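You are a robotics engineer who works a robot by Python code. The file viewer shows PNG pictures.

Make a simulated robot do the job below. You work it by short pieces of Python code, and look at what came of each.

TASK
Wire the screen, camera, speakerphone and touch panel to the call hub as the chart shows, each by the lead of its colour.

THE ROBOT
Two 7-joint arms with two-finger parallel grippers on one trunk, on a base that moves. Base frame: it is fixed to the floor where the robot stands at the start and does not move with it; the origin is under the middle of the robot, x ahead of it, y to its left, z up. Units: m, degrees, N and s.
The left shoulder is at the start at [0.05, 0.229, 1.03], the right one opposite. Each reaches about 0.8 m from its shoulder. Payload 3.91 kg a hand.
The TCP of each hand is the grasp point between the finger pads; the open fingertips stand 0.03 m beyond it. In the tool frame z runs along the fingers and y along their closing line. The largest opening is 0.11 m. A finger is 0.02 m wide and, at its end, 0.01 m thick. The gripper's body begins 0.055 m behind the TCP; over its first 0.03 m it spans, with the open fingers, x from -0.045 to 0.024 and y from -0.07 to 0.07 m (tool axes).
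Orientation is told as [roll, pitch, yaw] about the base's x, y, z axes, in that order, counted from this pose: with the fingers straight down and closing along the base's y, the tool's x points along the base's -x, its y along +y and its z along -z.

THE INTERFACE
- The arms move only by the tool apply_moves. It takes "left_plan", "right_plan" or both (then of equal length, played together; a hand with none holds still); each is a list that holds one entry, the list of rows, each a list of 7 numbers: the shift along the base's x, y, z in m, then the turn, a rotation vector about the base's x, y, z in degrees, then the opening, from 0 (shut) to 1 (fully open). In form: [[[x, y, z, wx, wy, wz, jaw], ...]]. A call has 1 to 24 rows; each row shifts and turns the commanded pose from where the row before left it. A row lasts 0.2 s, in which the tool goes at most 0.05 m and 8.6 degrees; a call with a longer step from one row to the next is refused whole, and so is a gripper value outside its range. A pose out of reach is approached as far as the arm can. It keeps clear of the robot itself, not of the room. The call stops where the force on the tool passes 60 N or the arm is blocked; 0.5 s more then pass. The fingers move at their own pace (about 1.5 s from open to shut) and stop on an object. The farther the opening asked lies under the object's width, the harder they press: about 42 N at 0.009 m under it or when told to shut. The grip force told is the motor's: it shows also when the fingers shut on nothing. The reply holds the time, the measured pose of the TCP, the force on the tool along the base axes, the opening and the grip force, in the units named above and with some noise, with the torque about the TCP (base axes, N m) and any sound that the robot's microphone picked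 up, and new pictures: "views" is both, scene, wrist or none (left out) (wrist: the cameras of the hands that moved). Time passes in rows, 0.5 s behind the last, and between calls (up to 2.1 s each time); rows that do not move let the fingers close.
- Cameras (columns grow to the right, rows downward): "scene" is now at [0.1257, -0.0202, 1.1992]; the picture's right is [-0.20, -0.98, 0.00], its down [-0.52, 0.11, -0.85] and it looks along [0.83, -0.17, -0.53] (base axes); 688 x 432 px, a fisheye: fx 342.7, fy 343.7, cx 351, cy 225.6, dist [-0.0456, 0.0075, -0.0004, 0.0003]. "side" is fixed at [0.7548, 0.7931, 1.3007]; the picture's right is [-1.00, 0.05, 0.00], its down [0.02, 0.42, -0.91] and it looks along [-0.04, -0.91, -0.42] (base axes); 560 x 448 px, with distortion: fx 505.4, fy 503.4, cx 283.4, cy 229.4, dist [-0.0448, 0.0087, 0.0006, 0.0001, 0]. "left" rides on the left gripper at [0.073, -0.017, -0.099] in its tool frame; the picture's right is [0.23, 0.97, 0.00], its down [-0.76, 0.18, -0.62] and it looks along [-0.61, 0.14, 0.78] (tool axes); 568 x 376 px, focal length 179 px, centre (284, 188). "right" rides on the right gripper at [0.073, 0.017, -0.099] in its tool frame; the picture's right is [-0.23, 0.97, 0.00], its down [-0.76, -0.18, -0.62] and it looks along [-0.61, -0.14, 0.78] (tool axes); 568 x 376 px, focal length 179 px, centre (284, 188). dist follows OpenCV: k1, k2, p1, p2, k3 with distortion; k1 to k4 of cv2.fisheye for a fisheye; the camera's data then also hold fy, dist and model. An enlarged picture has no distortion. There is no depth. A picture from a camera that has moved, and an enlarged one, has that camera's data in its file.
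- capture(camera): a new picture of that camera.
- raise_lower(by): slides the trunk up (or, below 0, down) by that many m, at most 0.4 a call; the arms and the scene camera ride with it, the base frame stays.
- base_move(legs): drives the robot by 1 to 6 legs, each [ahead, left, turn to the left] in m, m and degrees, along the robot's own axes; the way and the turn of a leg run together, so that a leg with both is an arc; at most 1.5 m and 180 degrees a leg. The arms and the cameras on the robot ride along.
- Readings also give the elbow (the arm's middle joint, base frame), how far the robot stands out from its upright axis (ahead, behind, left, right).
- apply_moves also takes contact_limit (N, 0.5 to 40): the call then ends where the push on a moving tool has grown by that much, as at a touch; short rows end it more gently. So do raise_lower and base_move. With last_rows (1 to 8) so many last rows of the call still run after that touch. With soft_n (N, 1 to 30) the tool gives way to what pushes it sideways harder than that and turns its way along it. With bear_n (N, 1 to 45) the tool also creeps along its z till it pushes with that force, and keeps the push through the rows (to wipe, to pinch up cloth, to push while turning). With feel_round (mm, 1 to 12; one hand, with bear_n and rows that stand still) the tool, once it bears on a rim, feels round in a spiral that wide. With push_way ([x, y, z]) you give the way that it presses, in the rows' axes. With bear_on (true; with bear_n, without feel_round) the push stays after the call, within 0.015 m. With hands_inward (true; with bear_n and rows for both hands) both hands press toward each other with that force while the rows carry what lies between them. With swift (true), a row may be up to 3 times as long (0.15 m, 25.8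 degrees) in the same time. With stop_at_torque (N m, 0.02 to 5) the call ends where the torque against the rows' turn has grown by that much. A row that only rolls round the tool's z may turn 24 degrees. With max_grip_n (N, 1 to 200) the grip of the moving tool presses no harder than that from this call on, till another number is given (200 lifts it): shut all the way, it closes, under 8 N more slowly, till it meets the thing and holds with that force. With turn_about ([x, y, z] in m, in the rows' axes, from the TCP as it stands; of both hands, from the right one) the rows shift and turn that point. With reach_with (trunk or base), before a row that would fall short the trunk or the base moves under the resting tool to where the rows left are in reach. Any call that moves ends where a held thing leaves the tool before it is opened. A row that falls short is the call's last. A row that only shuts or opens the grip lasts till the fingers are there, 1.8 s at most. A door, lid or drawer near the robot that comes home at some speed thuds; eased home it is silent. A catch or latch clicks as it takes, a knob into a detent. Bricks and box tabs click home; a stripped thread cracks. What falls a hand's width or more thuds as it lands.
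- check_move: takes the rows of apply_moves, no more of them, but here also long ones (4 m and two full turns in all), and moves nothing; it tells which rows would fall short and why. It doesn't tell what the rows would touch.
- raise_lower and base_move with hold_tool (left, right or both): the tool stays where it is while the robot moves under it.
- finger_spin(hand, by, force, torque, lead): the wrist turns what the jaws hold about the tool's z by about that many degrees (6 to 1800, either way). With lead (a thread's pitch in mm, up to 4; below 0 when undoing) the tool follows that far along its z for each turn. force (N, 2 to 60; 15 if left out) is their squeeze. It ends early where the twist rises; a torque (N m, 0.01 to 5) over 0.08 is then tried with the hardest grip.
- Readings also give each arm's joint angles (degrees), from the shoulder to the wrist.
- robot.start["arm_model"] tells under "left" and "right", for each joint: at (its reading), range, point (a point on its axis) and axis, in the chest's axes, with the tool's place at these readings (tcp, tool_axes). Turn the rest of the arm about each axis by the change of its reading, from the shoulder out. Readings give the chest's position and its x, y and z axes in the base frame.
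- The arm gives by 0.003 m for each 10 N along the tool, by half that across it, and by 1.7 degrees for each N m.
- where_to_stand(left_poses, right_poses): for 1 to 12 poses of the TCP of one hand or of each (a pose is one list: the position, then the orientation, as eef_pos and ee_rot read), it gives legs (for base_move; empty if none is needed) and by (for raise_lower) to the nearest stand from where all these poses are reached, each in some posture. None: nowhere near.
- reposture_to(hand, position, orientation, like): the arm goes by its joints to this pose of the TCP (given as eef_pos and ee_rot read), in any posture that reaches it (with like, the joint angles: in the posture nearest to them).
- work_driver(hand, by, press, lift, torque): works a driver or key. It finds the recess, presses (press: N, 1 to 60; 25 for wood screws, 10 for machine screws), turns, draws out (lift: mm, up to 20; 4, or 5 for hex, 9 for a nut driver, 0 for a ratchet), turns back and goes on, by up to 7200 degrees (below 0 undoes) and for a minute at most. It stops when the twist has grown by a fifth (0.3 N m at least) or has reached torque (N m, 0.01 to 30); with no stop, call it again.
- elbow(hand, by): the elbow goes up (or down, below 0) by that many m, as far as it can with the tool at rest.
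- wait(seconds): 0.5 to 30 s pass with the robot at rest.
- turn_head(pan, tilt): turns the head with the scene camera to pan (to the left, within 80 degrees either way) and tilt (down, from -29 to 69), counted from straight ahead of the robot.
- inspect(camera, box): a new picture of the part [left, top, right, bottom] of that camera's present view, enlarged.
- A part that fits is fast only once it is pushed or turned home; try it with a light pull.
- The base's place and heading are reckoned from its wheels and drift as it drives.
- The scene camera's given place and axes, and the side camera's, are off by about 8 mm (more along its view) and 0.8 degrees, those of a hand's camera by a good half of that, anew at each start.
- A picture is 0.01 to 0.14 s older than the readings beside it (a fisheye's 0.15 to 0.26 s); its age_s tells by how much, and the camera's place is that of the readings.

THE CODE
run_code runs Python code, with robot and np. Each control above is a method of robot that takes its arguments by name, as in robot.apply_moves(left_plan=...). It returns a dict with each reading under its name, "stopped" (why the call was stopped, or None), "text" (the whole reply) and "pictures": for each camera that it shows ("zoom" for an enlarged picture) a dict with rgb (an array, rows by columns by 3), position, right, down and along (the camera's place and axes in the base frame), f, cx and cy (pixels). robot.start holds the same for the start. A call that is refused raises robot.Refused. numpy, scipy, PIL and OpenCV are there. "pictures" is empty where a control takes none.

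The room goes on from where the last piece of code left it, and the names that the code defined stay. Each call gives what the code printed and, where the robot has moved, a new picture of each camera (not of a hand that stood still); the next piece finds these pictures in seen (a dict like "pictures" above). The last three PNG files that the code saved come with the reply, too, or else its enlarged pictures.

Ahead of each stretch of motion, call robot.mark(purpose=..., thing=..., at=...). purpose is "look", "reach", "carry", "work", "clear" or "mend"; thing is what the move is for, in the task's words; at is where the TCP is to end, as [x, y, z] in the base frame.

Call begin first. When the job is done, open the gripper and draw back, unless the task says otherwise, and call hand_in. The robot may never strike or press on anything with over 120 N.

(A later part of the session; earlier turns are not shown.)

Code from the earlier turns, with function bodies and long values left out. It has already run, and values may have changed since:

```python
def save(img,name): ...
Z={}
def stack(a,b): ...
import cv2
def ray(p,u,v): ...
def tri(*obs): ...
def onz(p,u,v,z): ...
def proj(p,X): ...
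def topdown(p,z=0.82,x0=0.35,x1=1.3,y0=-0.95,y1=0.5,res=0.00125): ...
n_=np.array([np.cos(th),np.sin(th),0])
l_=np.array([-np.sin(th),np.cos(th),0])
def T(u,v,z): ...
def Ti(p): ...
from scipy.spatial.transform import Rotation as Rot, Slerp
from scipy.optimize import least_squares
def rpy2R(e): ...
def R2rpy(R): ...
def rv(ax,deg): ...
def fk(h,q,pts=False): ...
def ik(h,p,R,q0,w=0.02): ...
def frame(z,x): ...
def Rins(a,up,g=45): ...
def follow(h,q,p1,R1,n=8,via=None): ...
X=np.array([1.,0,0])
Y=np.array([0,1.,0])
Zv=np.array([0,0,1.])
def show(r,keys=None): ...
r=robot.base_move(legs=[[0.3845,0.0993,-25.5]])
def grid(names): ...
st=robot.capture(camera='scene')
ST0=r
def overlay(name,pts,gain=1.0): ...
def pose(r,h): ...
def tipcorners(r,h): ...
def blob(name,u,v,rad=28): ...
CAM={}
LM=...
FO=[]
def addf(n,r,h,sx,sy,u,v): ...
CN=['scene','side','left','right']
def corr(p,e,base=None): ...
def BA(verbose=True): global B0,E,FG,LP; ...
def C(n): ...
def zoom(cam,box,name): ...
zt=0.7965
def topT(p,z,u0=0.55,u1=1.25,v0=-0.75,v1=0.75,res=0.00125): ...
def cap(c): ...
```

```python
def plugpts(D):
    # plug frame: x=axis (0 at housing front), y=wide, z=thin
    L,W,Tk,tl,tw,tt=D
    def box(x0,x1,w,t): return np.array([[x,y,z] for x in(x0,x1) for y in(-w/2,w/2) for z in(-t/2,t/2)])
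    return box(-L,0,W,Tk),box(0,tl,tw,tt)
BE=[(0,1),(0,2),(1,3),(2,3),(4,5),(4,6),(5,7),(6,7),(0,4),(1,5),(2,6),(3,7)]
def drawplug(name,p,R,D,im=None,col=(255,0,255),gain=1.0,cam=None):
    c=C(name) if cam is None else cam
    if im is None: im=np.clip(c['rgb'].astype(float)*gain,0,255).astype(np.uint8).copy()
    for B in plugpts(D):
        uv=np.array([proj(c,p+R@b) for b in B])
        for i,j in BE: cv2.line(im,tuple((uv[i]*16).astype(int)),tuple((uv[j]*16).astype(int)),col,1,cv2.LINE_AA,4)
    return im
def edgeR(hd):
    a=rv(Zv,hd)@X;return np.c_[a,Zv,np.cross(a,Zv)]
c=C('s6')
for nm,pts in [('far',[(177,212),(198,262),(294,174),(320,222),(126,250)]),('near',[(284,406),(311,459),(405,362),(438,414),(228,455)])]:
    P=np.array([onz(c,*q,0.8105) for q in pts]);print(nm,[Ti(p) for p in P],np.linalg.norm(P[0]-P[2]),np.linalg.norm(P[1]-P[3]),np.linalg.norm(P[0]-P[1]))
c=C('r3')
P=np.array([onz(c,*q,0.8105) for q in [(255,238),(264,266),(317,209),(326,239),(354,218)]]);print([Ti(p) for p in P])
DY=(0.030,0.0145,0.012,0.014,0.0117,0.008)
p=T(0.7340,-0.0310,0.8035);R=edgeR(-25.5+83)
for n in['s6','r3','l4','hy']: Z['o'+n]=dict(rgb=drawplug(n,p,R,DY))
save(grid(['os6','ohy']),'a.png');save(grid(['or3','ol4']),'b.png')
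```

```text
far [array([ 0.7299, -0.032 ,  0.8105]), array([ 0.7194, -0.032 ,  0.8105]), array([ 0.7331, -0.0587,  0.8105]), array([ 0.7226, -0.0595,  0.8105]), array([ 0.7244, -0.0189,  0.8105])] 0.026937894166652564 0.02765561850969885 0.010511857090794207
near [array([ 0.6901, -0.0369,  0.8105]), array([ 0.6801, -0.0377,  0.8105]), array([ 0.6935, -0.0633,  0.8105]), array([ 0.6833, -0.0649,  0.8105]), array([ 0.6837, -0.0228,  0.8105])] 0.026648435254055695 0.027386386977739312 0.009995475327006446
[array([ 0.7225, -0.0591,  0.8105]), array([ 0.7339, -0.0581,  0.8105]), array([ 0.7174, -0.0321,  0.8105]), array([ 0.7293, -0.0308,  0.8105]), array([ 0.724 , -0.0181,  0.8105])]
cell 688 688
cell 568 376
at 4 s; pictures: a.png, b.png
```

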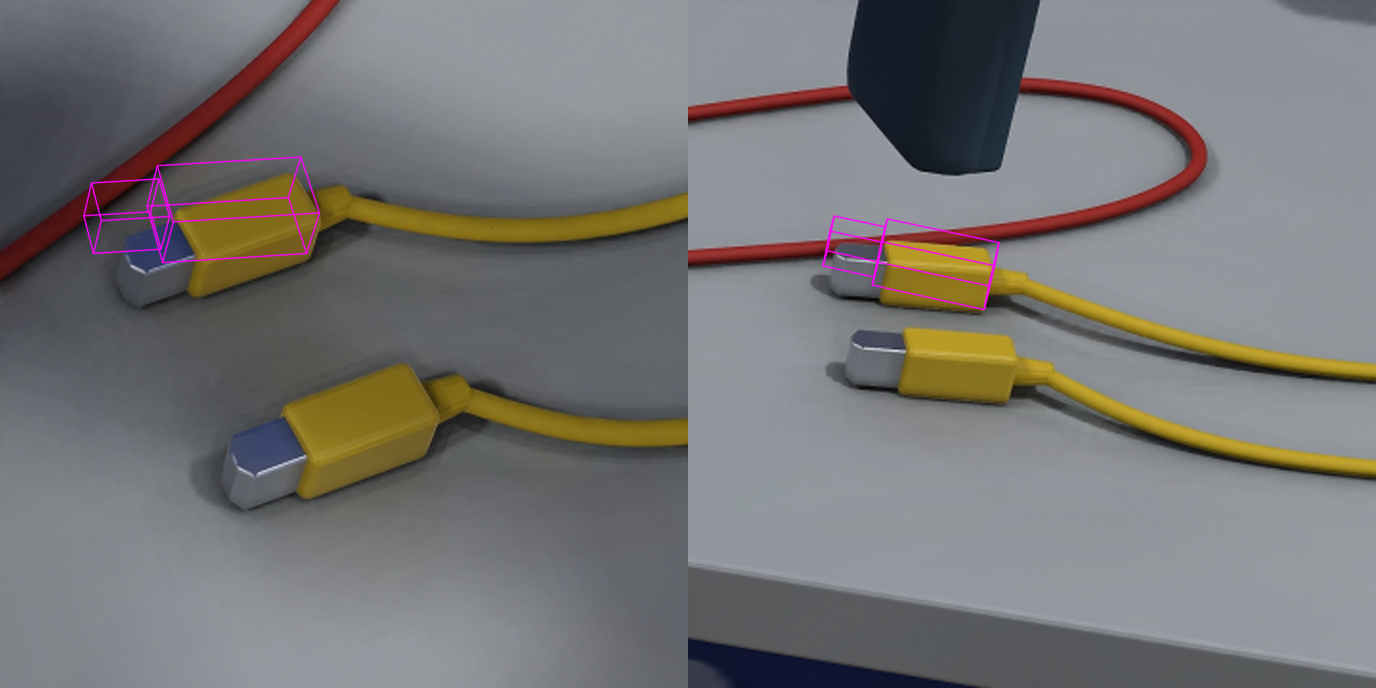

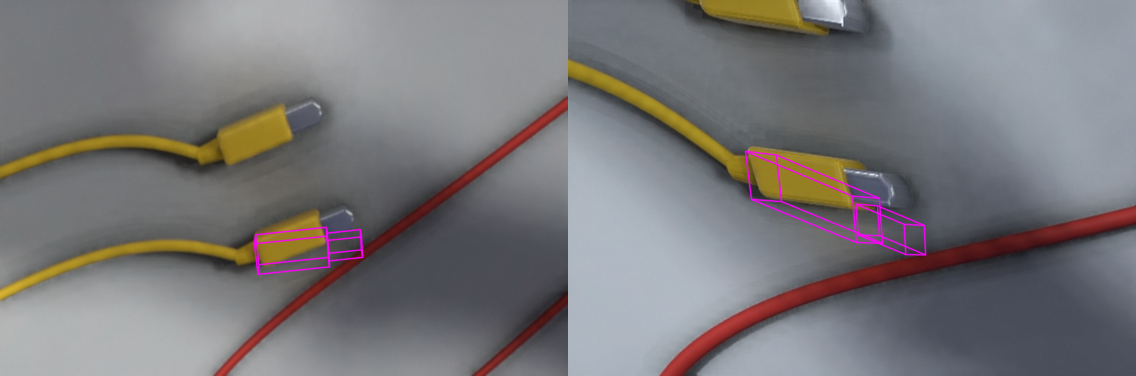

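```python
from scipy import ndimage as ndi
from scipy.spatial import ConvexHull
def projN(c,P):
    d=P-c['position'];z=d@c['along'];return np.c_[c['cx']+c['f']*(d@c['right'])/z,c['cy']+c['f']*(d@c['down'])/z]
def cmask(rgb,col):
    a=cv2.GaussianBlur(rgb,(3,3),0).astype(float);r,g,b=a[...,0],a[...,1],a[...,2];s=r+g+b+30
    if col=='y': return (r+g-2*b)/s>0.42
    if col=='r': return (2*r-g-b)/s>0.45
    if col=='b': return ((b-r)/s>0.27)&((b-g)/s>0.2)
def sdf(m): return ndi.distance_transform_edt(~m)-ndi.distance_transform_edt(m)+np.where(m,0.5,-0.5)
_d=np.array([[x,y,z] for x in(0,.5,1) for y in(0,.5,1) for z in(0,.5,1) if max(x,y,z)==1]);_d/=np.linalg.norm(_d,axis=1)[:,None]
def rbox(L,W,Tk,rr=0.0013):
    return np.vstack([np.array([-L/2,0,0])+np.array(s)*(np.array([L/2-rr,W/2-rr,Tk/2-rr])+rr*_d) for s in [(a,b,c) for a in(-1,1) for b in(-1,1) for c in(-1,1)]])
def inpoly(uv,pts,m):
    h=ConvexHull(pts);return (uv@h.equations[:,:2].T+h.equations[:,2]).max(1)<m
def fitplug(names,col,p,R,D,free=(0,2,4),fitD=False,occl=None,iters=5,prior=(0.01,0.2)):
    cams=[C(n) for n in names];S=[sdf(cmask(c['rgb'],col)) for c in cams];D=list(D);free=list(free)
    for it in range(iters):
        sam=[]
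        for n,c in zip(names,cams):
            V=rbox(*D[:3]);uv=projN(c,p+V@R.T);h=ConvexHull(uv).vertices;I=[]
            for i,j in zip(h,np.roll(h,-1)):
                k=int(np.linalg.norm(uv[i]-uv[j])/4)
                I+=[(i,j,(t+.5)/k) for t in range(k)]
            I=np.array(I);a=I[:,0].astype(int);b=I[:,1].astype(int);t=I[:,2:3];q=uv[a]*(1-t)+uv[b]*t
            rel=np.array([[x,y,z] for x in(-D[0]-.012,-D[0]) for y in(-.004,.004) for z in(-.004,.004)])
            ok=~inpoly(q,projN(c,p+rel@R.T),3)&~inpoly(q,projN(c,p+plugpts(D)[1]@R.T),2)
            H,W=c['rgb'].shape[:2];ok&=(q[:,0]>2)&(q[:,1]>2)&(q[:,0]<W-3)&(q[:,1]<H-3)
            for O in (occl or []): ok&=~inpoly(q,projN(c,O),4)
            sam.append((a[ok],b[ok],t[ok]))
        def upd(x):
            d=np.zeros(6);d[free]=x[:len(free)];DD=list(D)
            if fitD: DD[:3]=np.array(D[:3])+x[len(free):]
            return p+R@d[:3],R@Rot.from_rotvec(d[3:]).as_matrix(),DD,d
        def f(x):
            pp,RR,DD,d=upd(x);V=pp+rbox(*DD[:3])@RR.T;res=[]
            for c,s,(a,b,t) in zip(cams,S,sam):
                uv=projN(c,V);q=uv[a]*(1-t)+uv[b]*t
                res.append(ndi.map_coordinates(s,[q[:,1],q[:,0]],order=1,mode='nearest')*np.linalg.norm(pp-c['position'])/c['f']*1000/0.3)
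            return np.concatenate(res+[d[:3]/prior[0],d[3:]/prior[1]])
        s=least_squares(f,np.zeros(len(free)+3*fitD),loss='cauchy',f_scale=[4,2,1,1,1,1,1,1][it],x_scale=[1e-3 if i<3 else 3e-2 for i in free]+[1e-3]*3*fitD,diff_step=None)
        p,R,D,_=upd(s.x)
    print('fit median mm',(np.median(np.abs(s.fun))*0.3).round(2),'n',len(s.fun))
    return p,R,tuple(D)
def hdg(a): return np.degrees(np.arctan2(a@l_,a@n_))
nm=['s6','r3','l4','hy']
p,R,DY=fitplug(nm,'y',T(0.7245,-0.031,0.8035),edgeR(-25.5+97.5),(0.028,0.014,0.0115,0.014,0.0117,0.008),free=(0,1,2,4),fitD=True)
print(Ti(p),hdg(R[:,0]),DY);YF=(p,R)
for n in nm: Z['o'+n]=dict(rgb=drawplug(n,p,R,DY))
p,R,_=fitplug(['s6','r3','hy'],'y',T(0.685,-0.036,0.8035),edgeR(-25.5+97.5),DY,free=(0,1,2,4));print(Ti(p),hdg(R[:,0]));YN=(p,R)
save(grid(['os6','ohy']),'a.png');save(grid(['or3','ol4']),'b.png')
```

```text
fit median mm 0.15 n 194
[ 0.7256 -0.0325  0.8025] 97.09335150295671 (np.float64(0.027476119912465295), np.float64(0.014670060588120074), np.float64(0.011235241477205652), 0.014, 0.0117, 0.008)
fit median mm 0.09 n 152
[ 0.6853 -0.0375  0.8026] 97.12910480349257
cell 688 688
cell 568 376
at 4 s; pictures: a.png, b.png
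```

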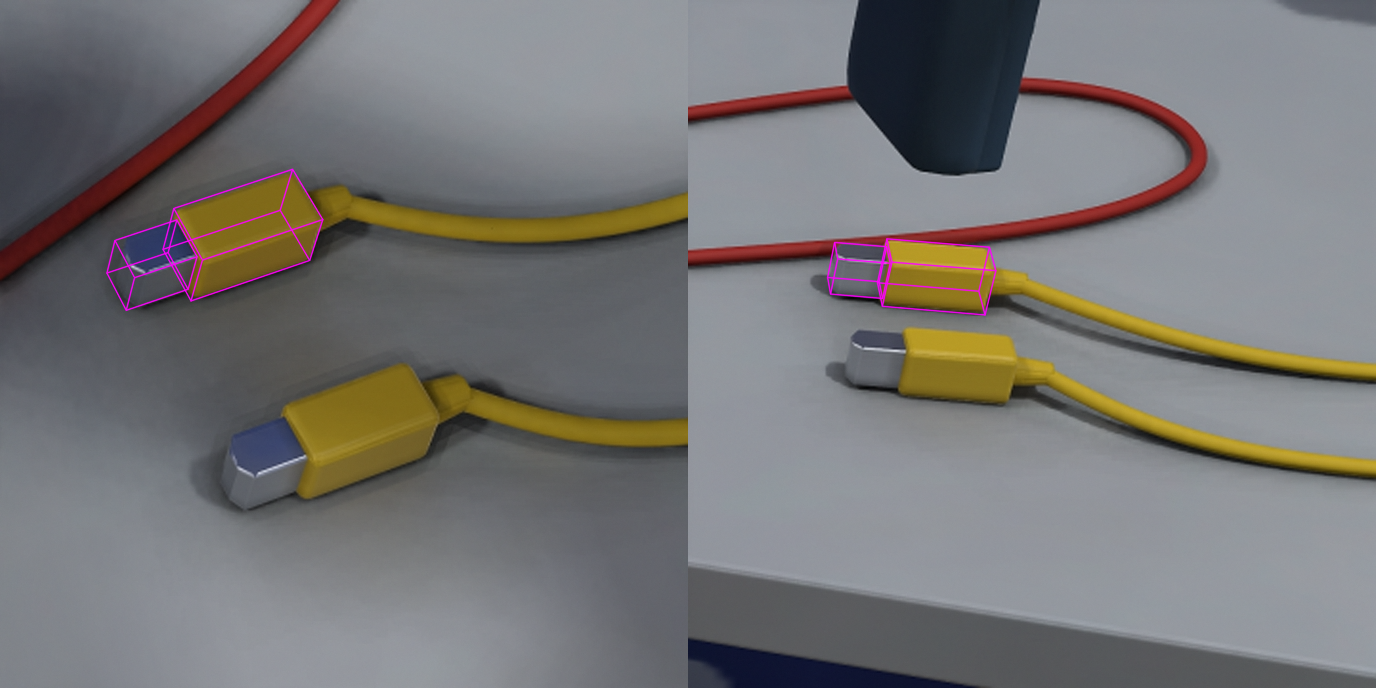

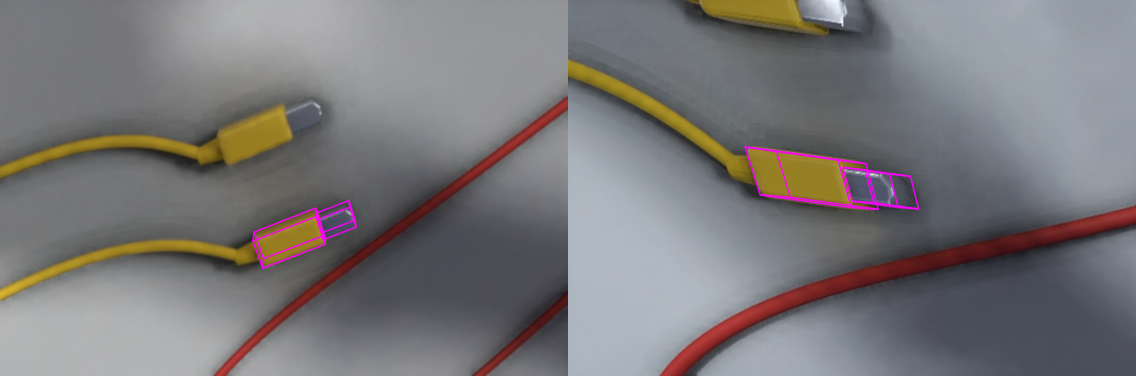

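```python
ST=ST0
def chest(r): 
    A=np.array(r['chest axes']);return np.array(r['chest position']),rv(Zv,r['robot x, y, heading'][2]+1e-9)
def ikw(h,p,R,q0,r=None):
    c,A=chest(r or ST);return ik(h,A.T@(p-c),A.T@R,q0)
def followw(h,q,p,R,n=6,via=None):
    c,A=chest(ST);return follow(h,q,A.T@(p-c),A.T@R,n,via)
def elbw(h,q):
    c,A=chest(ST);return Ti(A@fk(h,q,1)[2][3]+c)
GL_R=frame([0,-1,0],[-1,0,0])
def GL(a=0.001,y=-0.003): return np.array([a,y+0.03,0]),GL_R
def GR(g=35,front=-0.0115,t0=-0.0065):
    g=np.radians(g);z=np.array([np.sin(g),0,-np.cos(g)]);return np.array([front-0.01*np.cos(g),0,t0])-0.03*z,frame(z,[1,0,0])
def mul(A,B): return A[0]+A[1]@B[0],A[1]@B[1]
def inv(A): return -A[1].T@A[0],A[1].T
def PR(hd,pitch=0,roll=0): return rv(Zv,-25.5+hd+1e-9)@rv(Y,pitch+1e-9)@rv(X,roll+1e-9)
c=C('s6');print('red cable in plug frame',[(YF[1].T@(onz(c,*q,0.798)-YF[0])).round(4) for q in [(0,268),(150,160),(250,85)]])
qL=[ikw('left',*mul(P,GL()),np.array([76,30,-85,95,-100,90,0.]))[0] for P in (YF,(T(.94,.29,.803),edgeR(-25.5+90)),(T(.69,.265,.805),edgeR(-25.5+115)))]
qR=[ikw('right',*mul((LP[k]-0.02*n_,PR(0)),GR()),np.array([60,30,-75,85,-140,70,60.]))[0] for k in ('A','C','phone')]
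print(np.round(qL),np.round(qR))
out=[]
for pos in [(0.78,0.12,0.94)]:
  for hd in (0,20,40,60):
    for roll in (0,25,45,65):
      for pit in (0,):
        P=(T(*pos),PR(hd,pit,roll))
        a,ea,ma=followw('left',qL[0],*mul(P,GL()),4);b,eb,mb=followw('right',qR[1],*mul(P,GR()),4)
        print(pos,hd,roll,pit,a.round(),round(ea),round(ma),b.round(),round(eb),round(mb),'cost',round(np.mean([np.abs(a-q).sum() for q in qL])),round(np.mean([np.abs(b-q).sum() for q in qR])))
```

```text
red cable in plug frame [array([ 0.0346, -0.0045,  0.0108]), array([-0.0059, -0.0045,  0.0222]), array([-0.0351, -0.0045,  0.031 ])]
[[  72.  -23.  -90.   57. -108.   86.   -3.]
 [  77.   10.  -86.   45. -100.   82.  -55.]
 [  70.   33.  -89.  117. -110.   89.   19.]] [[  65.    6.  -78.   74. -148.   77.   69.]
 [  63.   26.  -75.   89. -145.   74.   64.]
 [  60.   55.  -69.   83. -124.   53.   33.]]
(0.78, 0.12, 0.94) 0 0 0 [  74.   35. -103.   94. -162.  -34.  -39.] 0 2 [  67.   26.  -72.  129. -139.  110.   86.] 0 5 cost 295 153
(0.78, 0.12, 0.94) 0 25 0 [  57.   33.  -66.  101.  -76.   46. -135.] 0 19 [  57.   41.  -63.  136. -139.   84.   91.] 0 8 cost 295 153
(0.78, 0.12, 0.94) 0 45 0 [  71.   28.  -73.  100.  -87.   59. -116.] 0 16 [  44.   51.  -57.  137. -141.   59.   95.] 0 7 cost 229 178
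(0.78, 0.12, 0.94) 0 65 0 [  80.   18.  -76.   95.  -92.   77. -106.] 0 12 [  28.   56.  -49.  135. -143.   32.   97.] 0 9 cost 192 226
(0.78, 0.12, 0.94) 20 0 0 [  49.   40.  -78.  110. -164.   -4.  -50.] 0 0 [  68.   38.  -71.  133. -133.   92.   67.] 0 11 cost 297 129
(0.78, 0.12, 0.94) 20 25 0 [  88.   37. -107.  116. -139.   13.  -47.] 0 17 [  59.   51.  -62.  132. -121.   66.   65.] 0 12 cost 254 132
(0.78, 0.12, 0.94) 20 45 0 [  80.   31.  -85.  112. -107.   48.  -77.] 0 14 [  49.   58.  -58.  128. -106.   45.   57.] 0 16 cost 183 176
(0.78, 0.12, 0.94) 20 65 0 [  83.   19.  -80.  101. -100.   74.  -79.] 0 12 [ 34.  58. -48. 122. -81.  33.  36.] 0 22 cost 162 240
(0.78, 0.12, 0.94) 40 0 0 [  -5.   -8.  -20.  119. -132.   43. -139.] 29 0 [  69.   47.  -71.  131. -121.   75.   42.] 0 13 cost 412 128
(0.78, 0.12, 0.94) 40 25 0 [  71.   35.  -91.  125. -164.   45.  -26.] 0 0 [ 60.  53. -61. 122. -98.  61.  31.] 0 22 cost 216 161
(0.78, 0.12, 0.94) 40 45 0 [  85.   28.  -92.  119. -129.   56.  -39.] 0 13 [ 48.  53. -51. 114. -78.  57.  20.] 0 30 cost 175 205
(0.78, 0.12, 0.94) 40 65 0 [  85.   18.  -84.  105. -108.   76.  -52.] 0 11 [ 36.  48. -41. 106. -62.  61.  12.] 0 36 cost 132 240
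(0.78, 0.12, 0.94) 60 0 0 [ 121.  -23. -144.  124. -164.   94.   71.] 55 0 [  69.   51.  -70.  124. -105.   66.   11.] 0 20 cost 335 168
(0.78, 0.12, 0.94) 60 25 0 [ 125.   -6. -138.  126. -164.   64.   55.] 9 0 [ 60.  49. -58. 110. -81.  70.   1.] 0 32 cost 327 193
(0.78, 0.12, 0.94) 60 45 0 [  88.   19.  -95.  120. -139.   73.  -11.] 0 11 [ 52.  44. -49.  98. -67.  78.  -2.] 0 37 cost 163 212
(0.78, 0.12, 0.94) 60 65 0 [  87.   14.  -86.  106. -114.   82.  -28.] 0 10 [ 46.  38. -43.  87. -57.  86.  -1.] 0 29 cost 121 230
at 4 s; pictures: none, as the robot has not moved
```

```python
JAW={'left':1.0,'right':1.0}
def dense(W,blend):
    # W: list of poses; piecewise slerp, corners rounded by quadratic blends
    def lerp(A,B,s): return A[0]+(B[0]-A[0])*s,Rot.from_rotvec(Rot.from_matrix(B[1]@A[1].T).as_rotvec()*s).as_matrix()@A[1]
    out=[W[0]];cur=W[0]
    for i in range(1,len(W)):
        if i==len(W)-1: out+=[lerp(cur,W[i],s) for s in np.linspace(0,1,41)[1:]];break
        b=blend[i-1] if np.ndim(blend) else blend
        d0=np.linalg.norm(W[i][0]-W[i-1][0])+1e-9;d1=np.linalg.norm(W[i+1][0]-W[i][0])+1e-9
        A=lerp(W[i],W[i-1],min(0.5,b/d0));B=lerp(W[i],W[i+1],min(0.5,b/d1))
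        out+=[lerp(cur,A,s) for s in np.linspace(0,1,31)[1:]]
        out+=[lerp(lerp(A,W[i],s),lerp(W[i],B,s),s) for s in np.linspace(0,1,21)[1:]];cur=B
    return out,lerp
def plan(W,blend=0.04,v=0.046,w=8.2,N=None):
    Dn,lerp=dense(W,blend)
    c=np.r_[0,np.cumsum([max(np.linalg.norm(b[0]-a[0])/v,np.degrees(Rot.from_matrix(b[1]@a[1].T).magnitude())/w)+1e-9 for a,b in zip(Dn,Dn[1:])])]
    def prof(n):
        s=np.minimum(np.minimum((np.arange(n)+1)/2.0,(n-np.arange(n)-0.25)/2.5),1);return s
    n=1
    while prof(n).sum()<c[-1]: n+=1
    if N is None: return n
    s=np.cumsum(prof(N));s=s/s[-1]*c[-1];P=[W[0]]
    for x in s:
        k=min(np.searchsorted(c,x),len(c)-1);k=max(k,1);P.append(lerp(Dn[k-1],Dn[k],(x-c[k-1])/(c[k]-c[k-1])))
    return P
def torows(P,jaw):
    return [[float(x) for x in np.r_[b[0]-a[0],np.degrees(Rot.from_matrix(b[1]@a[1].T).as_rotvec()),jaw(i/(len(P)-1)) if callable(jaw) else jaw]] for i,(a,b) in enumerate(zip(P,P[1:]))]
CMD={}
def cur(h): return CMD.get(h) or pose(ST,h)
def mk(L=None,R=None,jl=None,jr=None,blend=0.04,v=0.046,w=8.2,nmin=1):
    Ws={h:[cur(h)]+W for h,W in(('left',L),('right',R)) if W is not None}
    N=max([plan(W,blend,v,w) for W in Ws.values()]+[nmin]);J={'left':jl,'right':jr}
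    return {h:torows(plan(W,blend,v,w,N),JAW[h] if J[h] is None else J[h]) for h,W in Ws.items()}
def brief(r,hs=('left','right')):
    for h in hs:
        e=''
        if h in CMD:
            p,R=pose(r,h);e=' err %s mm %s deg'%((Ti(p-CMD[h][0])*1000).round(1),np.degrees(Ti(Rot.from_matrix(R@CMD[h][1].T).as_rotvec())).round(1))
        print(h,Ti(np.array(r[h+'_eef_pos'])),'F',Ti(np.array(r[h+'_force'])).round(1),'w',r[h+'_width'],'g',r[h+'_grasp_force'],'q',np.round(r[h+'_joint angles']),'elb',Ti(np.array(r[h+'_elbow'])).round(2),e)
    ex=[l for l in r['text'].split('\n') if not l.startswith(('left_','right_','t:','trunk t','robot x','stands out','chest ','head pan'))]
    print('t',r['t'],'stopped:',r['stopped'],ex)
def run(rows,views='none',**kw):
    global ST
    N=len(next(iter(rows.values())));k=int(np.ceil(N/24));sz=int(np.ceil(N/k))
    for i in range(0,N,sz):
        for h in rows:
            p,R=cur(h)
            for x in rows[h][i:i+sz]: p=p+np.array(x[:3]);R=Rot.from_rotvec(np.radians(x[3:6])).as_matrix()@R
            CMD[h]=(p,R);JAW[h]=rows[h][i:i+sz][-1][6]
        r=robot.apply_moves(**{h+'_plan':[rows[h][i:i+sz]] for h in rows},views=views,**kw);ST=r
        if r['stopped'] or 'short' in r['text']:
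            brief(r)
            for h in rows: CMD.pop(h,None)
            return r
    brief(r,list(rows));return r
def chk(L=None,R=None,jl=None,jr=None):
    a={}
    for h,W,j in(('left',L,jl),('right',R,jr)):
        if W is not None:
            a[h+'_plan']=[torows([cur(h)]+W,JAW[h] if j is None else j)]
    print(robot.check_move(**a)['text'])
def sh(P,d): return (P[0]+np.array(d),P[1])
def back(P,d): return (P[0]-P[1][:,2]*d,P[1])
HO=(T(0.82,0.12,0.93),PR(30,0,45))
GLy=GL(0.001,-0.0025)
Lg=mul(YF,GLy);Lpre=sh(Lg,[0,0,0.032]);Lho=mul(HO,GLy);Rho=mul(HO,GR())
Rmid=(T(0.70,-0.24,1.15),rv(Zv,-100)@cur('right')[1])
PI=(LP['C']-0.02*n_,PR(0.9));Rin=mul(PI,GR())
chk([Lpre,Lg,sh(Lg,[0,0,.05]),Lho,Lho,back(Lho,0.06),back(Lho,0.15)],[Rmid,Rmid,Rmid,back(Rho,0.06),Rho,Rho,Rin],0.2,0.2)
print(len(mk([Lpre],[Rmid])['left']))
```

```text
left hand would fall short: row 1, 2, 3 (row 1: joint 2 at its end (1 is at the shoulder); short by 0.012 m and 3.0 degrees; another posture of the arm reaches the last pose; with reach_with the robot looks for a place from which the rows are in reach)
right hand would fall short: row 7 (row 7: joint 3 at its end (1 is at the shoulder); short by 0.11 m and 36.0 degrees; another posture of the arm reaches the last pose; with reach_with the robot looks for a place from which the rows are in reach)
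14
at 4 s; pictures: scene, side
```

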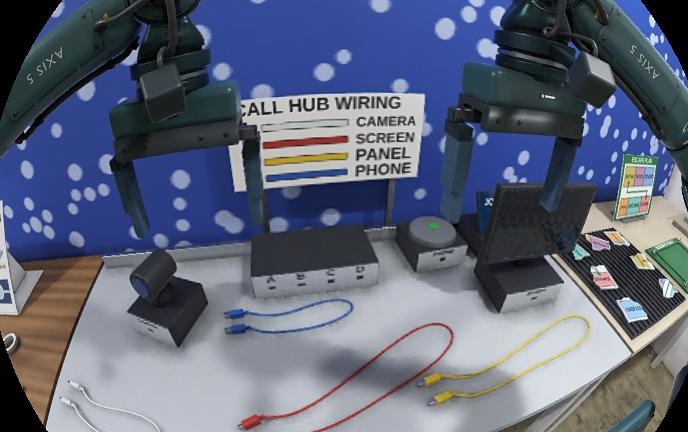

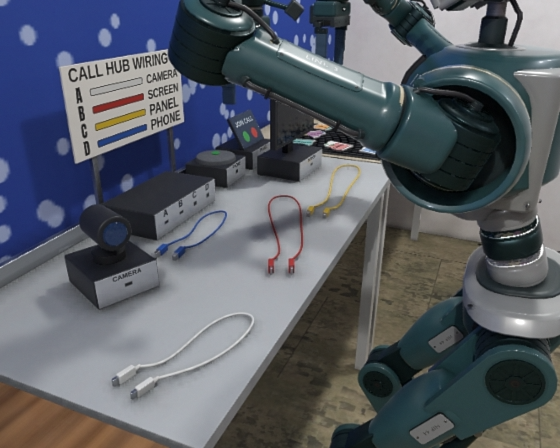

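```python
def GL(a=0.001,y=-0.003,b=0):
    b=np.radians(b);z=np.array([-np.sin(b),-np.cos(b),0]);return np.array([a,y,0])-0.03*z,frame(z,[-1,0,0])
for b in (8,15):
    Lg=mul(YF,GL(0.001,-0.0025,b));Lh=mul(HO,GL(0.001,-0.0025,b));print('beta',b);chk([sh(Lg,[0,0,.03]),Lg,sh(Lg,[0,0,.05]),Lh],[Rmid]*4)
print('right direct');chk(None,[Rmid,Rin])
for hd,ro in [(30,45),(30,25),(20,20),(0,0),(10,45)]:
    H=(T(0.82,0.12,0.93),PR(hd,0,ro));Rh=mul(H,GR());print(hd,ro);chk([sh(cur('left'),T(0,0.2,0))]*4,[Rmid,back(Rh,0.06),Rh,Rin])
```

```text
beta 8
every row is in reach
beta 15
every row is in reach
right direct
every row is in reach
30 45
right hand would fall short: row 4 (row 4: joint 3 at its end (1 is at the shoulder); short by 0.11 m and 36.0 degrees; another posture of the arm reaches the last pose; with reach_with the robot looks for a place from which the rows are in reach)
30 25
every row is in reach
20 20
every row is in reach
0 0
every row is in reach
10 45
every row is in reach
at 4 s; pictures: scene, side
```

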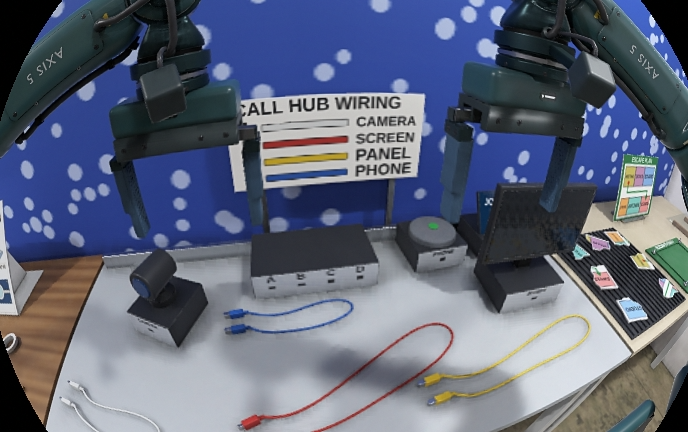

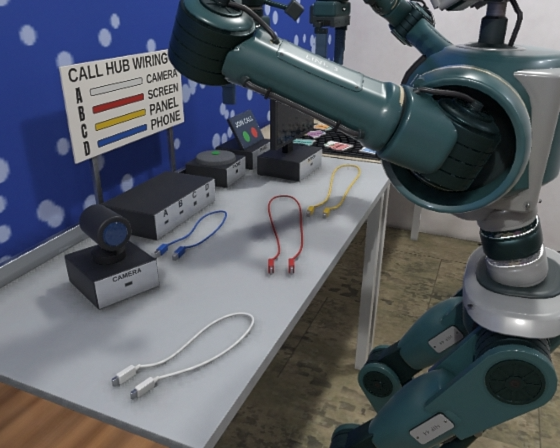

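```python
HO=(T(0.83,0.12,0.93),PR(25,0,30))
GLy=GL(0.001,-0.0025,10)
Lg=mul(YF,GLy);Lpre=sh(Lg,[0,0,0.032]);Lho=mul(HO,GLy);Rho=mul(HO,GR())
Lw=sh(back(Lho,0.05),T(0,0.12,0.03))
chk([Lpre,Lg,sh(Lg,[0,0,.05]),Lho,Lho,back(Lho,0.05),Lw],[Rmid,Rmid,Rmid,back(Rho,0.06),Rho,Rho,Rin],0.2,0.2)
LP['panel']=T(1.0096,-0.3678,0.828)
away=sh(cur('left'),T(0,0.2,0))
for k,hd in [('panel',1),('phone',3.5),('A',1),('D',1)]:
    print(k);a=PR(hd)[:,0];W=[Rmid,back(Rho,0.06),Rho,mul((LP[k]-0.02*a,PR(hd)),GR()),mul((LP[k]+0.003*a,PR(hd)),GR())];chk([away]*len(W),W)
Rs=PR(-3.5)@frame([0,-0.5,-0.866],[0,-1,0]);Ps=(T(0.894,-0.333,1.035)-0.03*Rs[:,2],Rs)
W=[Rmid,Rin,sh(Rin,T(-0.05,0,0.2)),back(Ps,0.07),Ps,sh(Ps,T(-0.04,0,0.03)),(Ps[0]+T(-0.18,-0.12,0.0),rv(Zv,90)@Rs)];chk([away]*len(W),W)
```

```text
every row is in reach
panel
every row is in reach
phone
every row is in reach
A
every row is in reach
D
every row is in reach
every row is in reach
at 4 s; pictures: scene, side
```

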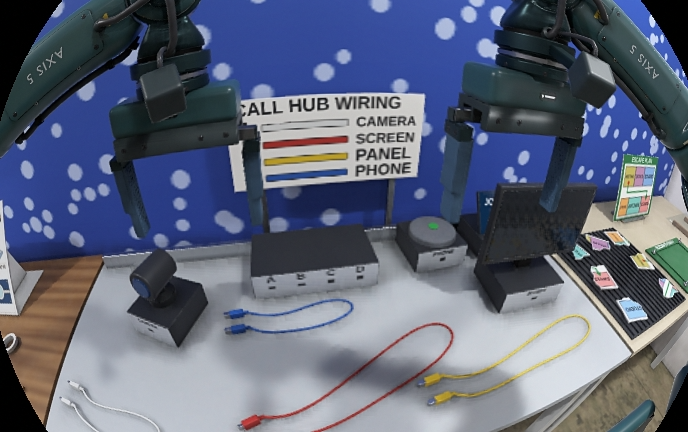

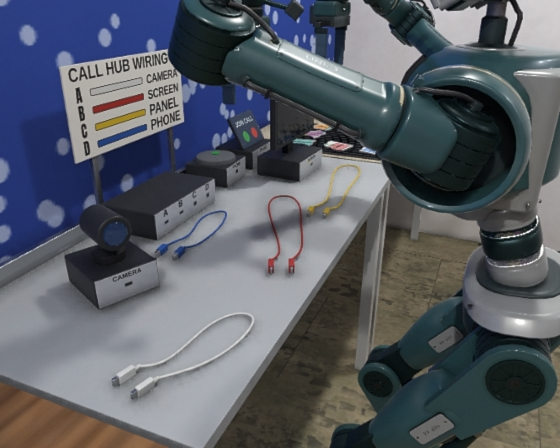

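```python
zoom('left',[385,80,480,143],'lw');zoom('left',[290,135,385,198],'lc');zoom('scene',[50,365,110,420],'sw1');zoom('scene',[120,290,210,355],'sc1');zoom('scene',[225,395,280,432],'sr1')
robot.mark(purpose='reach',thing='yellow lead',at=list(Lg[0]))
r=run(mk([sh(Lg,[0,0,0.09]),Lpre],[Rmid],jl=0.19,jr=0.22,blend=0.06))
def zoomat(cam,P,name,scale=6):
    c=cap(cam);u,v=proj(c,P);H,W=c['rgb'].shape[:2]
    w,h=(W/scale,H/scale) if cam!='scene' else (344/scale,344/scale)
    u=np.clip(u,w/2,W-w/2);v=np.clip(v,h/2,H-h/2)
    return zoom(cam,[u-w/2,v-h/2,u+w/2,v+h/2],name)
zoomat('left',YF[0]+[0,0,0.015],'p1',4);zoomat('side',YF[0]+[0,0,0.015],'p1s');zoomat('scene',YF[0]+[0,0,0.015],'p1h',5)
for n in['p1','p1s','p1h']:
    im=drawplug(n,*YF,DY)
    for P in tipcorners(ST,'left'):
        u,v=proj(C(n),P);cv2.circle(im,(int(round(u)),int(round(v))),2,(255,0,0),-1)
    Z['o'+n]=dict(rgb=im)
save(grid(['op1','op1s']),'a.png');save(Z['op1h']['rgb'],'b.png')
```

```text
left [ 0.7269 -0.0262  0.8622] F [ 1.2  0.5 -0.6] w 0.0208 g 0.0 q [  92.  -19. -109.   67.  -80.   63.    1.] elb [0.67 0.29 1.14]  err [2.1 0.1 0.6] mm [ 0.2 -0.2 -0.3] deg
right [ 0.701  -0.2397  1.1478] F [ 0.7  0.4 -0.7] w 0.0242 g 0.2 q [ 146.   75. -116.  100.  -71.  115.  -54.] elb [ 0.45 -0.35  1.21]  err [ 1.   0.3 -2.2] mm [ 0.2  0.2 -0.1] deg
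t 7.9 stopped: None ["left joints allow a turn about the tool's z of: [170.0, -170.0]", "right joints allow a turn about the tool's z of: [230.0, -110.0]"]
cell 568 445
at 8 s; pictures: scene, right, left, side, a.png, b.png
```

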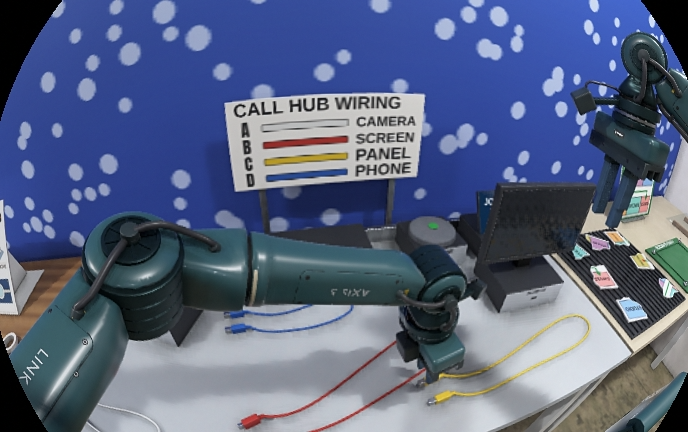

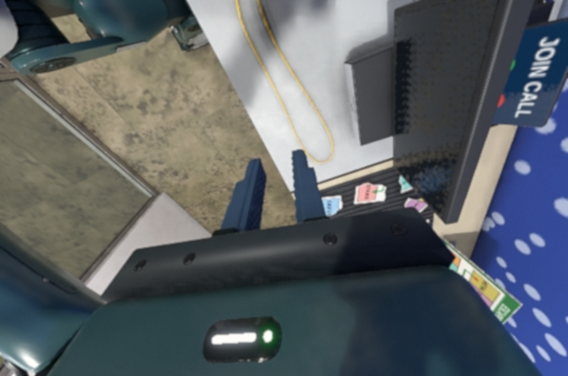

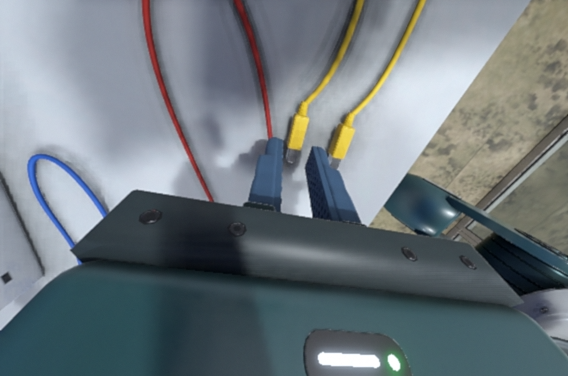

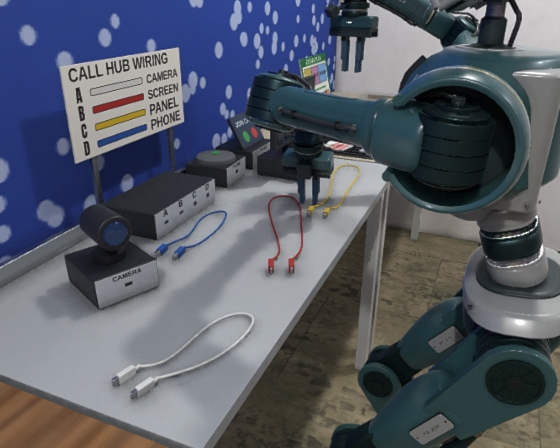

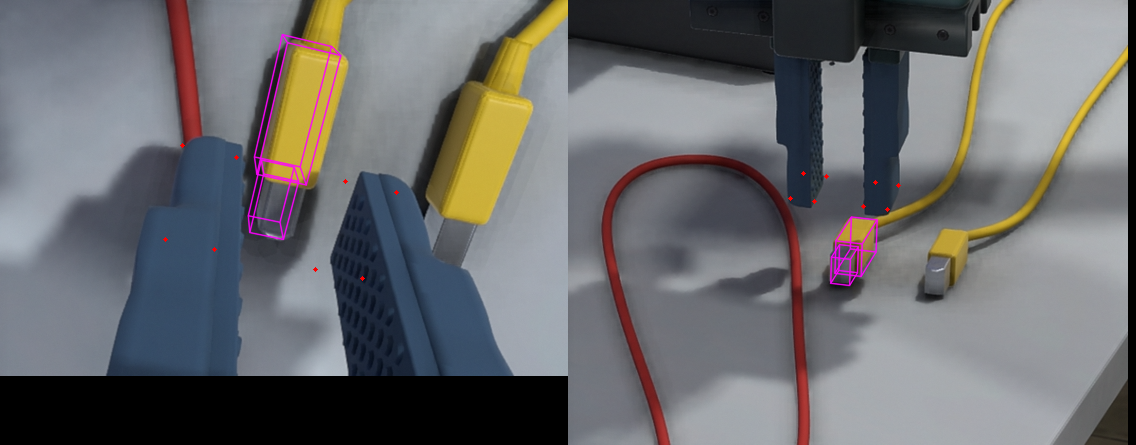

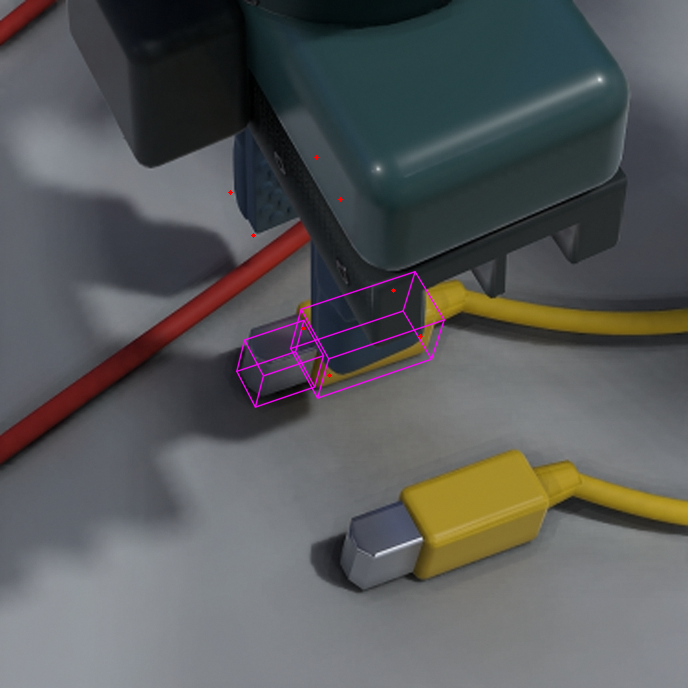

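```python
for i in range(5):
    q=robot.capture(camera='left');c=q['pictures']['left'];print(c['position'],c['along'],q['text'][:60])
print(Z['p1']['position'],Z['p1']['along'],seen['left']['position'],ST['left_eef_pos'],ST['left_ee_rot'])
for n,r_,h in [('l1',ST0,'left'),('r1',ST0,'right'),('p1',ST,'left')]:
    p,R=pose(r_,h);c=Z[n];print(n,R.T@(c['position']-p),R.T@c['right'],R.T@c['along'])
for h in('left','right'):
    p,R=pose(robot.start,h);c=robot.start['pictures'][h];print(h,R.T@(c['position']-p),R.T@c['right'],R.T@c['along'])
print(Z['s1']['position'],Z['p1h']['position'],Z['s1']['along'],Z['p1h']['along'],ST['chest position'],ST['chest axes'],ST['robot x, y, heading'])
zoom('left',[248,122,343,185],'lf3');zoom('right',[232,135,327,198],'rf3');zoom('scene',[580,180,635,235],'f5');zoom('side',[325,30,395,86],'f6');zoom('side',[275,165,345,221],'f7')
def bright(n,g=1.6): Z[n+'b']=dict(rgb=np.clip(255*(Z[n]['rgb']/255.)**(1/g),0,255).astype(np.uint8));return n+'b'
save(grid([bright('lf3'),bright('rf3'),bright('f6'),bright('f7')]),'a.png');save(Z[bright('f5')]['rgb'],'b.png')
```

```text
[ 0.6425 -0.3943  0.9725] [ 0.0161  0.483  -0.8755] taken
[ 0.6425 -0.3943  0.9725] [ 0.0161  0.483  -0.8755] taken
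[ 0.6425 -0.3943  0.9725] [ 0.0161  0.483  -0.8755] taken
[ 0.6425 -0.3943  0.9725] [ 0.0161  0.483  -0.8755] taken
[ 0.6425 -0.3943  0.9725] [ 0.0161  0.483  -0.8755] taken
[ 0.6425 -0.3943  0.9725] [ 0.0161  0.483  -0.8755] [ 0.6425 -0.3943  0.9725] [0.6448, -0.3366, 0.8622] [-0.2, 9.8, 71.3]
l1 [ 0.0716 -0.0179 -0.1005] [0.2228 0.9749 0.0001] [-0.6078  0.1387  0.7819]
r1 [ 0.0719  0.0186 -0.0991] [-0.2279  0.9738  0.0009] [-0.6059 -0.1425  0.7827]
p1 [ 0.0734 -0.0167 -0.0992] [ 0.2286  0.9735 -0.0002] [-0.6049  0.1423  0.7835]
left [ 0.0715 -0.0172 -0.0997] [ 0.2242  0.9746 -0.0012] [-0.6056  0.1404  0.7832]
right [ 0.0741  0.0167 -0.1006] [-0.2279  0.9736  0.0002] [-0.6068 -0.1422  0.782 ]
[ 0.4859 -0.0548  1.2991] [ 0.487  -0.055   1.2983] [ 0.6794 -0.508  -0.5295] [ 0.6789 -0.5081 -0.53  ] [0.3815, 0.0161, 1.1291] [[0.9062, -0.4228, 0.0], [0.4228, 0.9062, 0.0], [-0.0001, 0.0, 1.0]] [0.3781, 0.015, -25.2]
cell 568 445
at 8 s; pictures: a.png, b.png
```

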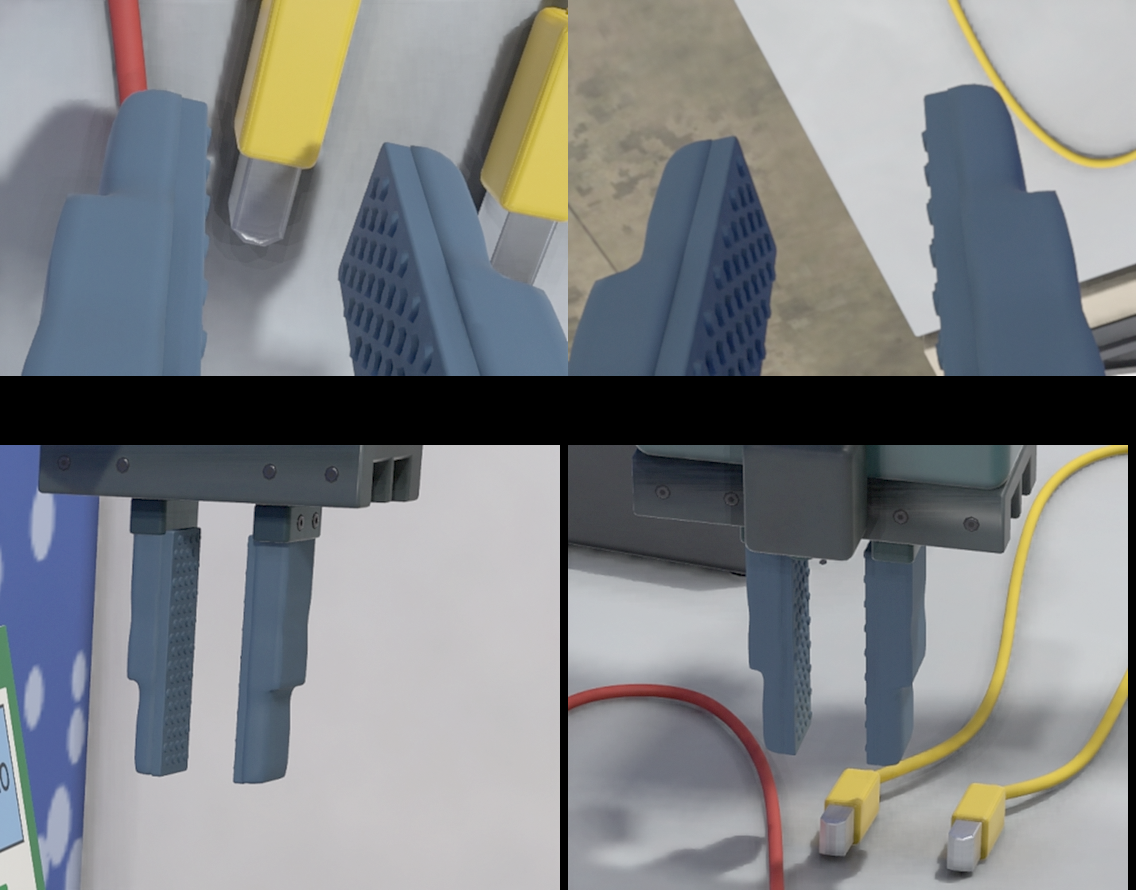

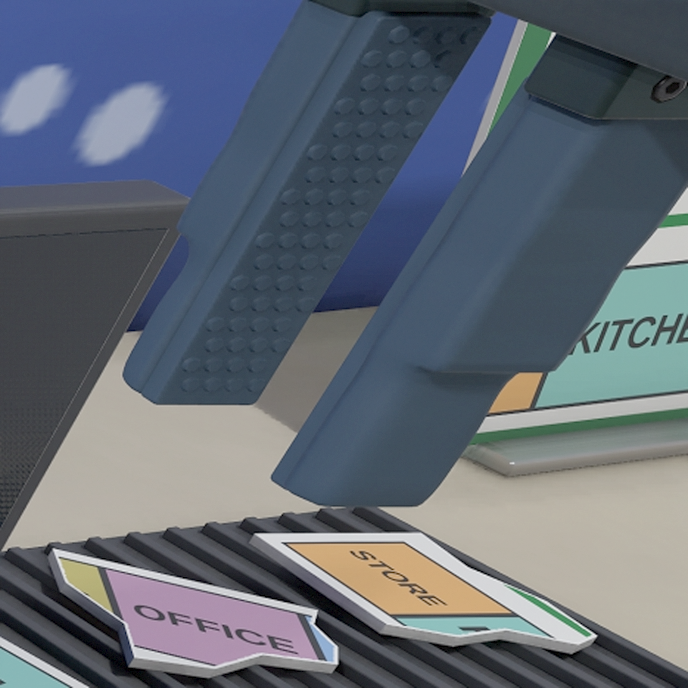

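```python
def MOUNT(h):
    s=1 if h=='left' else -1
    pos=np.array([0.073,-0.0171*s,-0.0993]);al=np.array([-0.6066,0.142*s,0.7822]);ri=np.array([0.2279*s,0.9737,0]);al/=np.linalg.norm(al);ri-=al*(ri@al);ri/=np.linalg.norm(ri)
    return pos,np.c_[ri,np.cross(al,ri),al]
def toolfrom(c,h):
    Rc=np.c_[c['right'],c['down'],c['along']];U,_,Vt=np.linalg.svd(Rc);return mul((np.array(c['position']),U@Vt),inv(MOUNT(h)))
def tool(h): return toolfrom(robot.capture(camera=h)['pictures'][h],h)
for h in('left','right'):
    t=tool(h);print(h,Ti(t[0]),Ti(CMD[h][0]),np.degrees(Rot.from_matrix(t[1]@CMD[h][1].T).as_rotvec()))
T0={'left':toolfrom(Z['l1'],'left'),'right':toolfrom(Z['r1'],'right')}
FO=[(n,sx,sy,u,v,*T0['left' if n in('f1','f2','lf1','lf2') else 'right'],0.11) for n,sx,sy,u,v,*_ in FO]
T1={h:tool(h) for h in('left','right')}
for n,h,sx,sy,u,v in [('lf3','left',1,-1,207,103),('lf3','left',1,1,386,143),('lf3','left',-1,1,339,276),('rf3','right',1,-1,168,137),('rf3','right',-1,-1,209,250),('rf3','right',1,1,356,95),
  ('f6','right',1,1,164,329),('f6','right',-1,1,187,325),('f6','right',1,-1,234,337),('f7','left',-1,-1,229,309),('f7','left',-1,1,299,317),('f5','right',1,1,157,404),('f5','right',-1,1,256,404),('f5','right',1,-1,271,479)]:
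    FO.append((n,sx,sy,u,v,*T1[h],{'left':0.0209,'right':0.0242}[h]))
def pluglm(key,names,col,P,D):
    LM.setdefault(key,[])
    for n in names:
        p,R,_=fitplug([n],col,*P,D,free=(0,2));LM[key].append((n,*proj(C(n),p-R[:,0]*D[0]/2)))
pluglm('YF',['s6','r3','l4','hy','sy','p1','f7'],'y',YF,DY)
pluglm('YN',['s6','r3','hy','sy','p1','p1h','f7'],'y',YN,DY)
zoom('left',[0,245,95,308],'l5');zoom('right',[330,30,480,160],'r5');zoom('scene',[455,170,615,330],'s7')
save(grid([bright('l5',1.2),bright('r5')]),'a.png')
BA()
```

```text
left [ 0.7265 -0.0269  0.8621] [ 0.7248 -0.0264  0.8616] [ 0.0181 -0.2178 -0.2144]
right [ 0.7007 -0.2392  1.1488] [ 0.7  -0.24  1.15] [ 0.2192  0.0349 -0.245 ]
fit median mm 0.04 n 66
fit median mm 0.33 n 35
fit median mm 0.1 n 57
fit median mm 0.15 n 54
fit median mm 0.16 n 26
fit median mm 0.22 n 66
fit median mm 0.27 n 26
fit median mm 0.04 n 71
fit median mm 0.2 n 36
fit median mm 0.06 n 57
fit median mm 0.23 n 27
fit median mm 0.09 n 63
fit median mm 0.04 n 68
fit median mm 0.19 n 26
cell 568 376
dBR disp [-0.4 -5.7]
sFRt disp [0.3 3.9]
YN p1 [-5.2 -0.3]
YN p1h [4.7 6.5]
finger f1 [-1.9 -1.4]
finger f1 [-0.1 -5.3]
finger f2 [ 7.1 -0.6]
finger f3 [-2.4  3.9]
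finger f4 [-1.7  0.1]
finger f4 [-3.1 -1.6]
finger lf1 [0.6 1.6]
finger lf1 [0.1 0.6]
finger lf2 [1.2 0.7]
finger lf2 [-0.3  2.4]
finger rf1 [1.1 1.3]
finger rf1 [ 1.7 -1.5]
finger rf2 [0.4 0.4]
finger rf2 [ 0.3 -4.3]
finger lf3 [ 0.6 -0.2]
finger lf3 [-0.5 -1.4]
finger lf3 [ 0.2 -2.7]
finger rf3 [-0.6 -0.5]
finger rf3 [0.5 2.7]
finger rf3 [-1.2  1.2]
finger f6 [-4.5  1.7]
finger f6 [-0.4 -0.9]
finger f6 [-1.8  0.2]
finger f7 [-0.2  1. ]
finger f7 [2.  1.8]
finger f5 [-0.4  0.3]
finger f5 [2.4 0.6]
finger f5 [1.4 0.6]
cost 40.32853659010266 310
scene [ 0.4 -5.2  7.1] [-1.08  1.04 -0.89]
side [0.4 7.7 2.1] [-0.38 -0.15 -0.61]
left [-6.8  3.7 10.1] [-0.11 -0.47  0.09]
right [ 5.4 -2.2 -1.3] [ 0.17 -0.33  0.08]
[-0.0063  0.0004  0.0016] [-0.0001  0.0009 -0.0001]
A [ 0.9698 -0.2385  0.8305] [0.978  0.2022 0.8305]
B [ 0.9445 -0.2932  0.8306] [0.9787 0.142  0.8306]
C [ 0.9192 -0.3474  0.8308] [0.9792 0.0822 0.8308]
D [ 0.894  -0.402   0.8308] [0.9799 0.022  0.8308]
phone [ 0.8289 -0.5894  0.8311] [ 1.0019 -0.1751  0.8311]
screen [ 0.6086 -0.6522  0.8313] [ 0.8301 -0.3267  0.8313]
cam [0.9916 0.0261 0.83  ] [0.8837 0.4504 0.83  ]
bf [ 0.9569 -0.1734  0.8068] [0.9383 0.2555 0.8068]
bn [ 0.9193 -0.1602  0.8066] [0.8987 0.2512 0.8066]
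yf [ 0.6289 -0.3756  0.8064] [ 0.7293 -0.0682  0.8064]
yn [ 0.5904 -0.3625  0.8065] [ 0.689  -0.073   0.8065]
rf [ 0.7386 -0.0945  0.8084] [0.7073 0.2327 0.8084]
rn [ 0.699  -0.094   0.8084] [0.6714 0.2161 0.8084]
btn [ 0.8896 -0.6138  0.8785] [ 1.0672 -0.171   0.8785]
dTR [ 0.5919 -0.7934  1.0696] [ 0.8758 -0.4613  1.0696]
dBR [ 0.5906 -0.7946  0.9006] [ 0.8751 -0.463   0.9006]
dBL [ 0.7217 -0.5604  0.9002] [ 0.8927 -0.1951  0.9002]
dTL [ 0.7221 -0.563   1.0663] [ 0.8941 -0.1973  1.0663]
sFL [ 0.6493 -0.5815  0.8021] [ 0.8364 -0.2453  0.8021]
sFRt [ 0.5706 -0.725   0.8584] [ 0.8271 -0.4087  0.8584]
sFLt [ 0.6494 -0.5797  0.8573] [ 0.8357 -0.2436  0.8573]
hTL [ 0.9869 -0.2045  0.8618] [0.9788 0.2403 0.8618]
hTR [ 0.8789 -0.4366  0.8618] [ 0.9812 -0.0157  0.8618]
pTL [ 0.8532 -0.5302  0.8581] [ 0.9983 -0.1113  0.8581]
pTR [ 0.8058 -0.6464  0.8575] [ 1.0056 -0.2366  0.8575]
nTL [ 0.7846 -0.6875  0.8587] [ 1.0042 -0.2827  0.8587]
YF [ 0.6373 -0.3531  0.8064] [ 0.7272 -0.0443  0.8064]
YN [ 0.5997 -0.3407  0.806 ] [ 0.6879 -0.0493  0.806 ]
at 8 s; pictures: a.png
```

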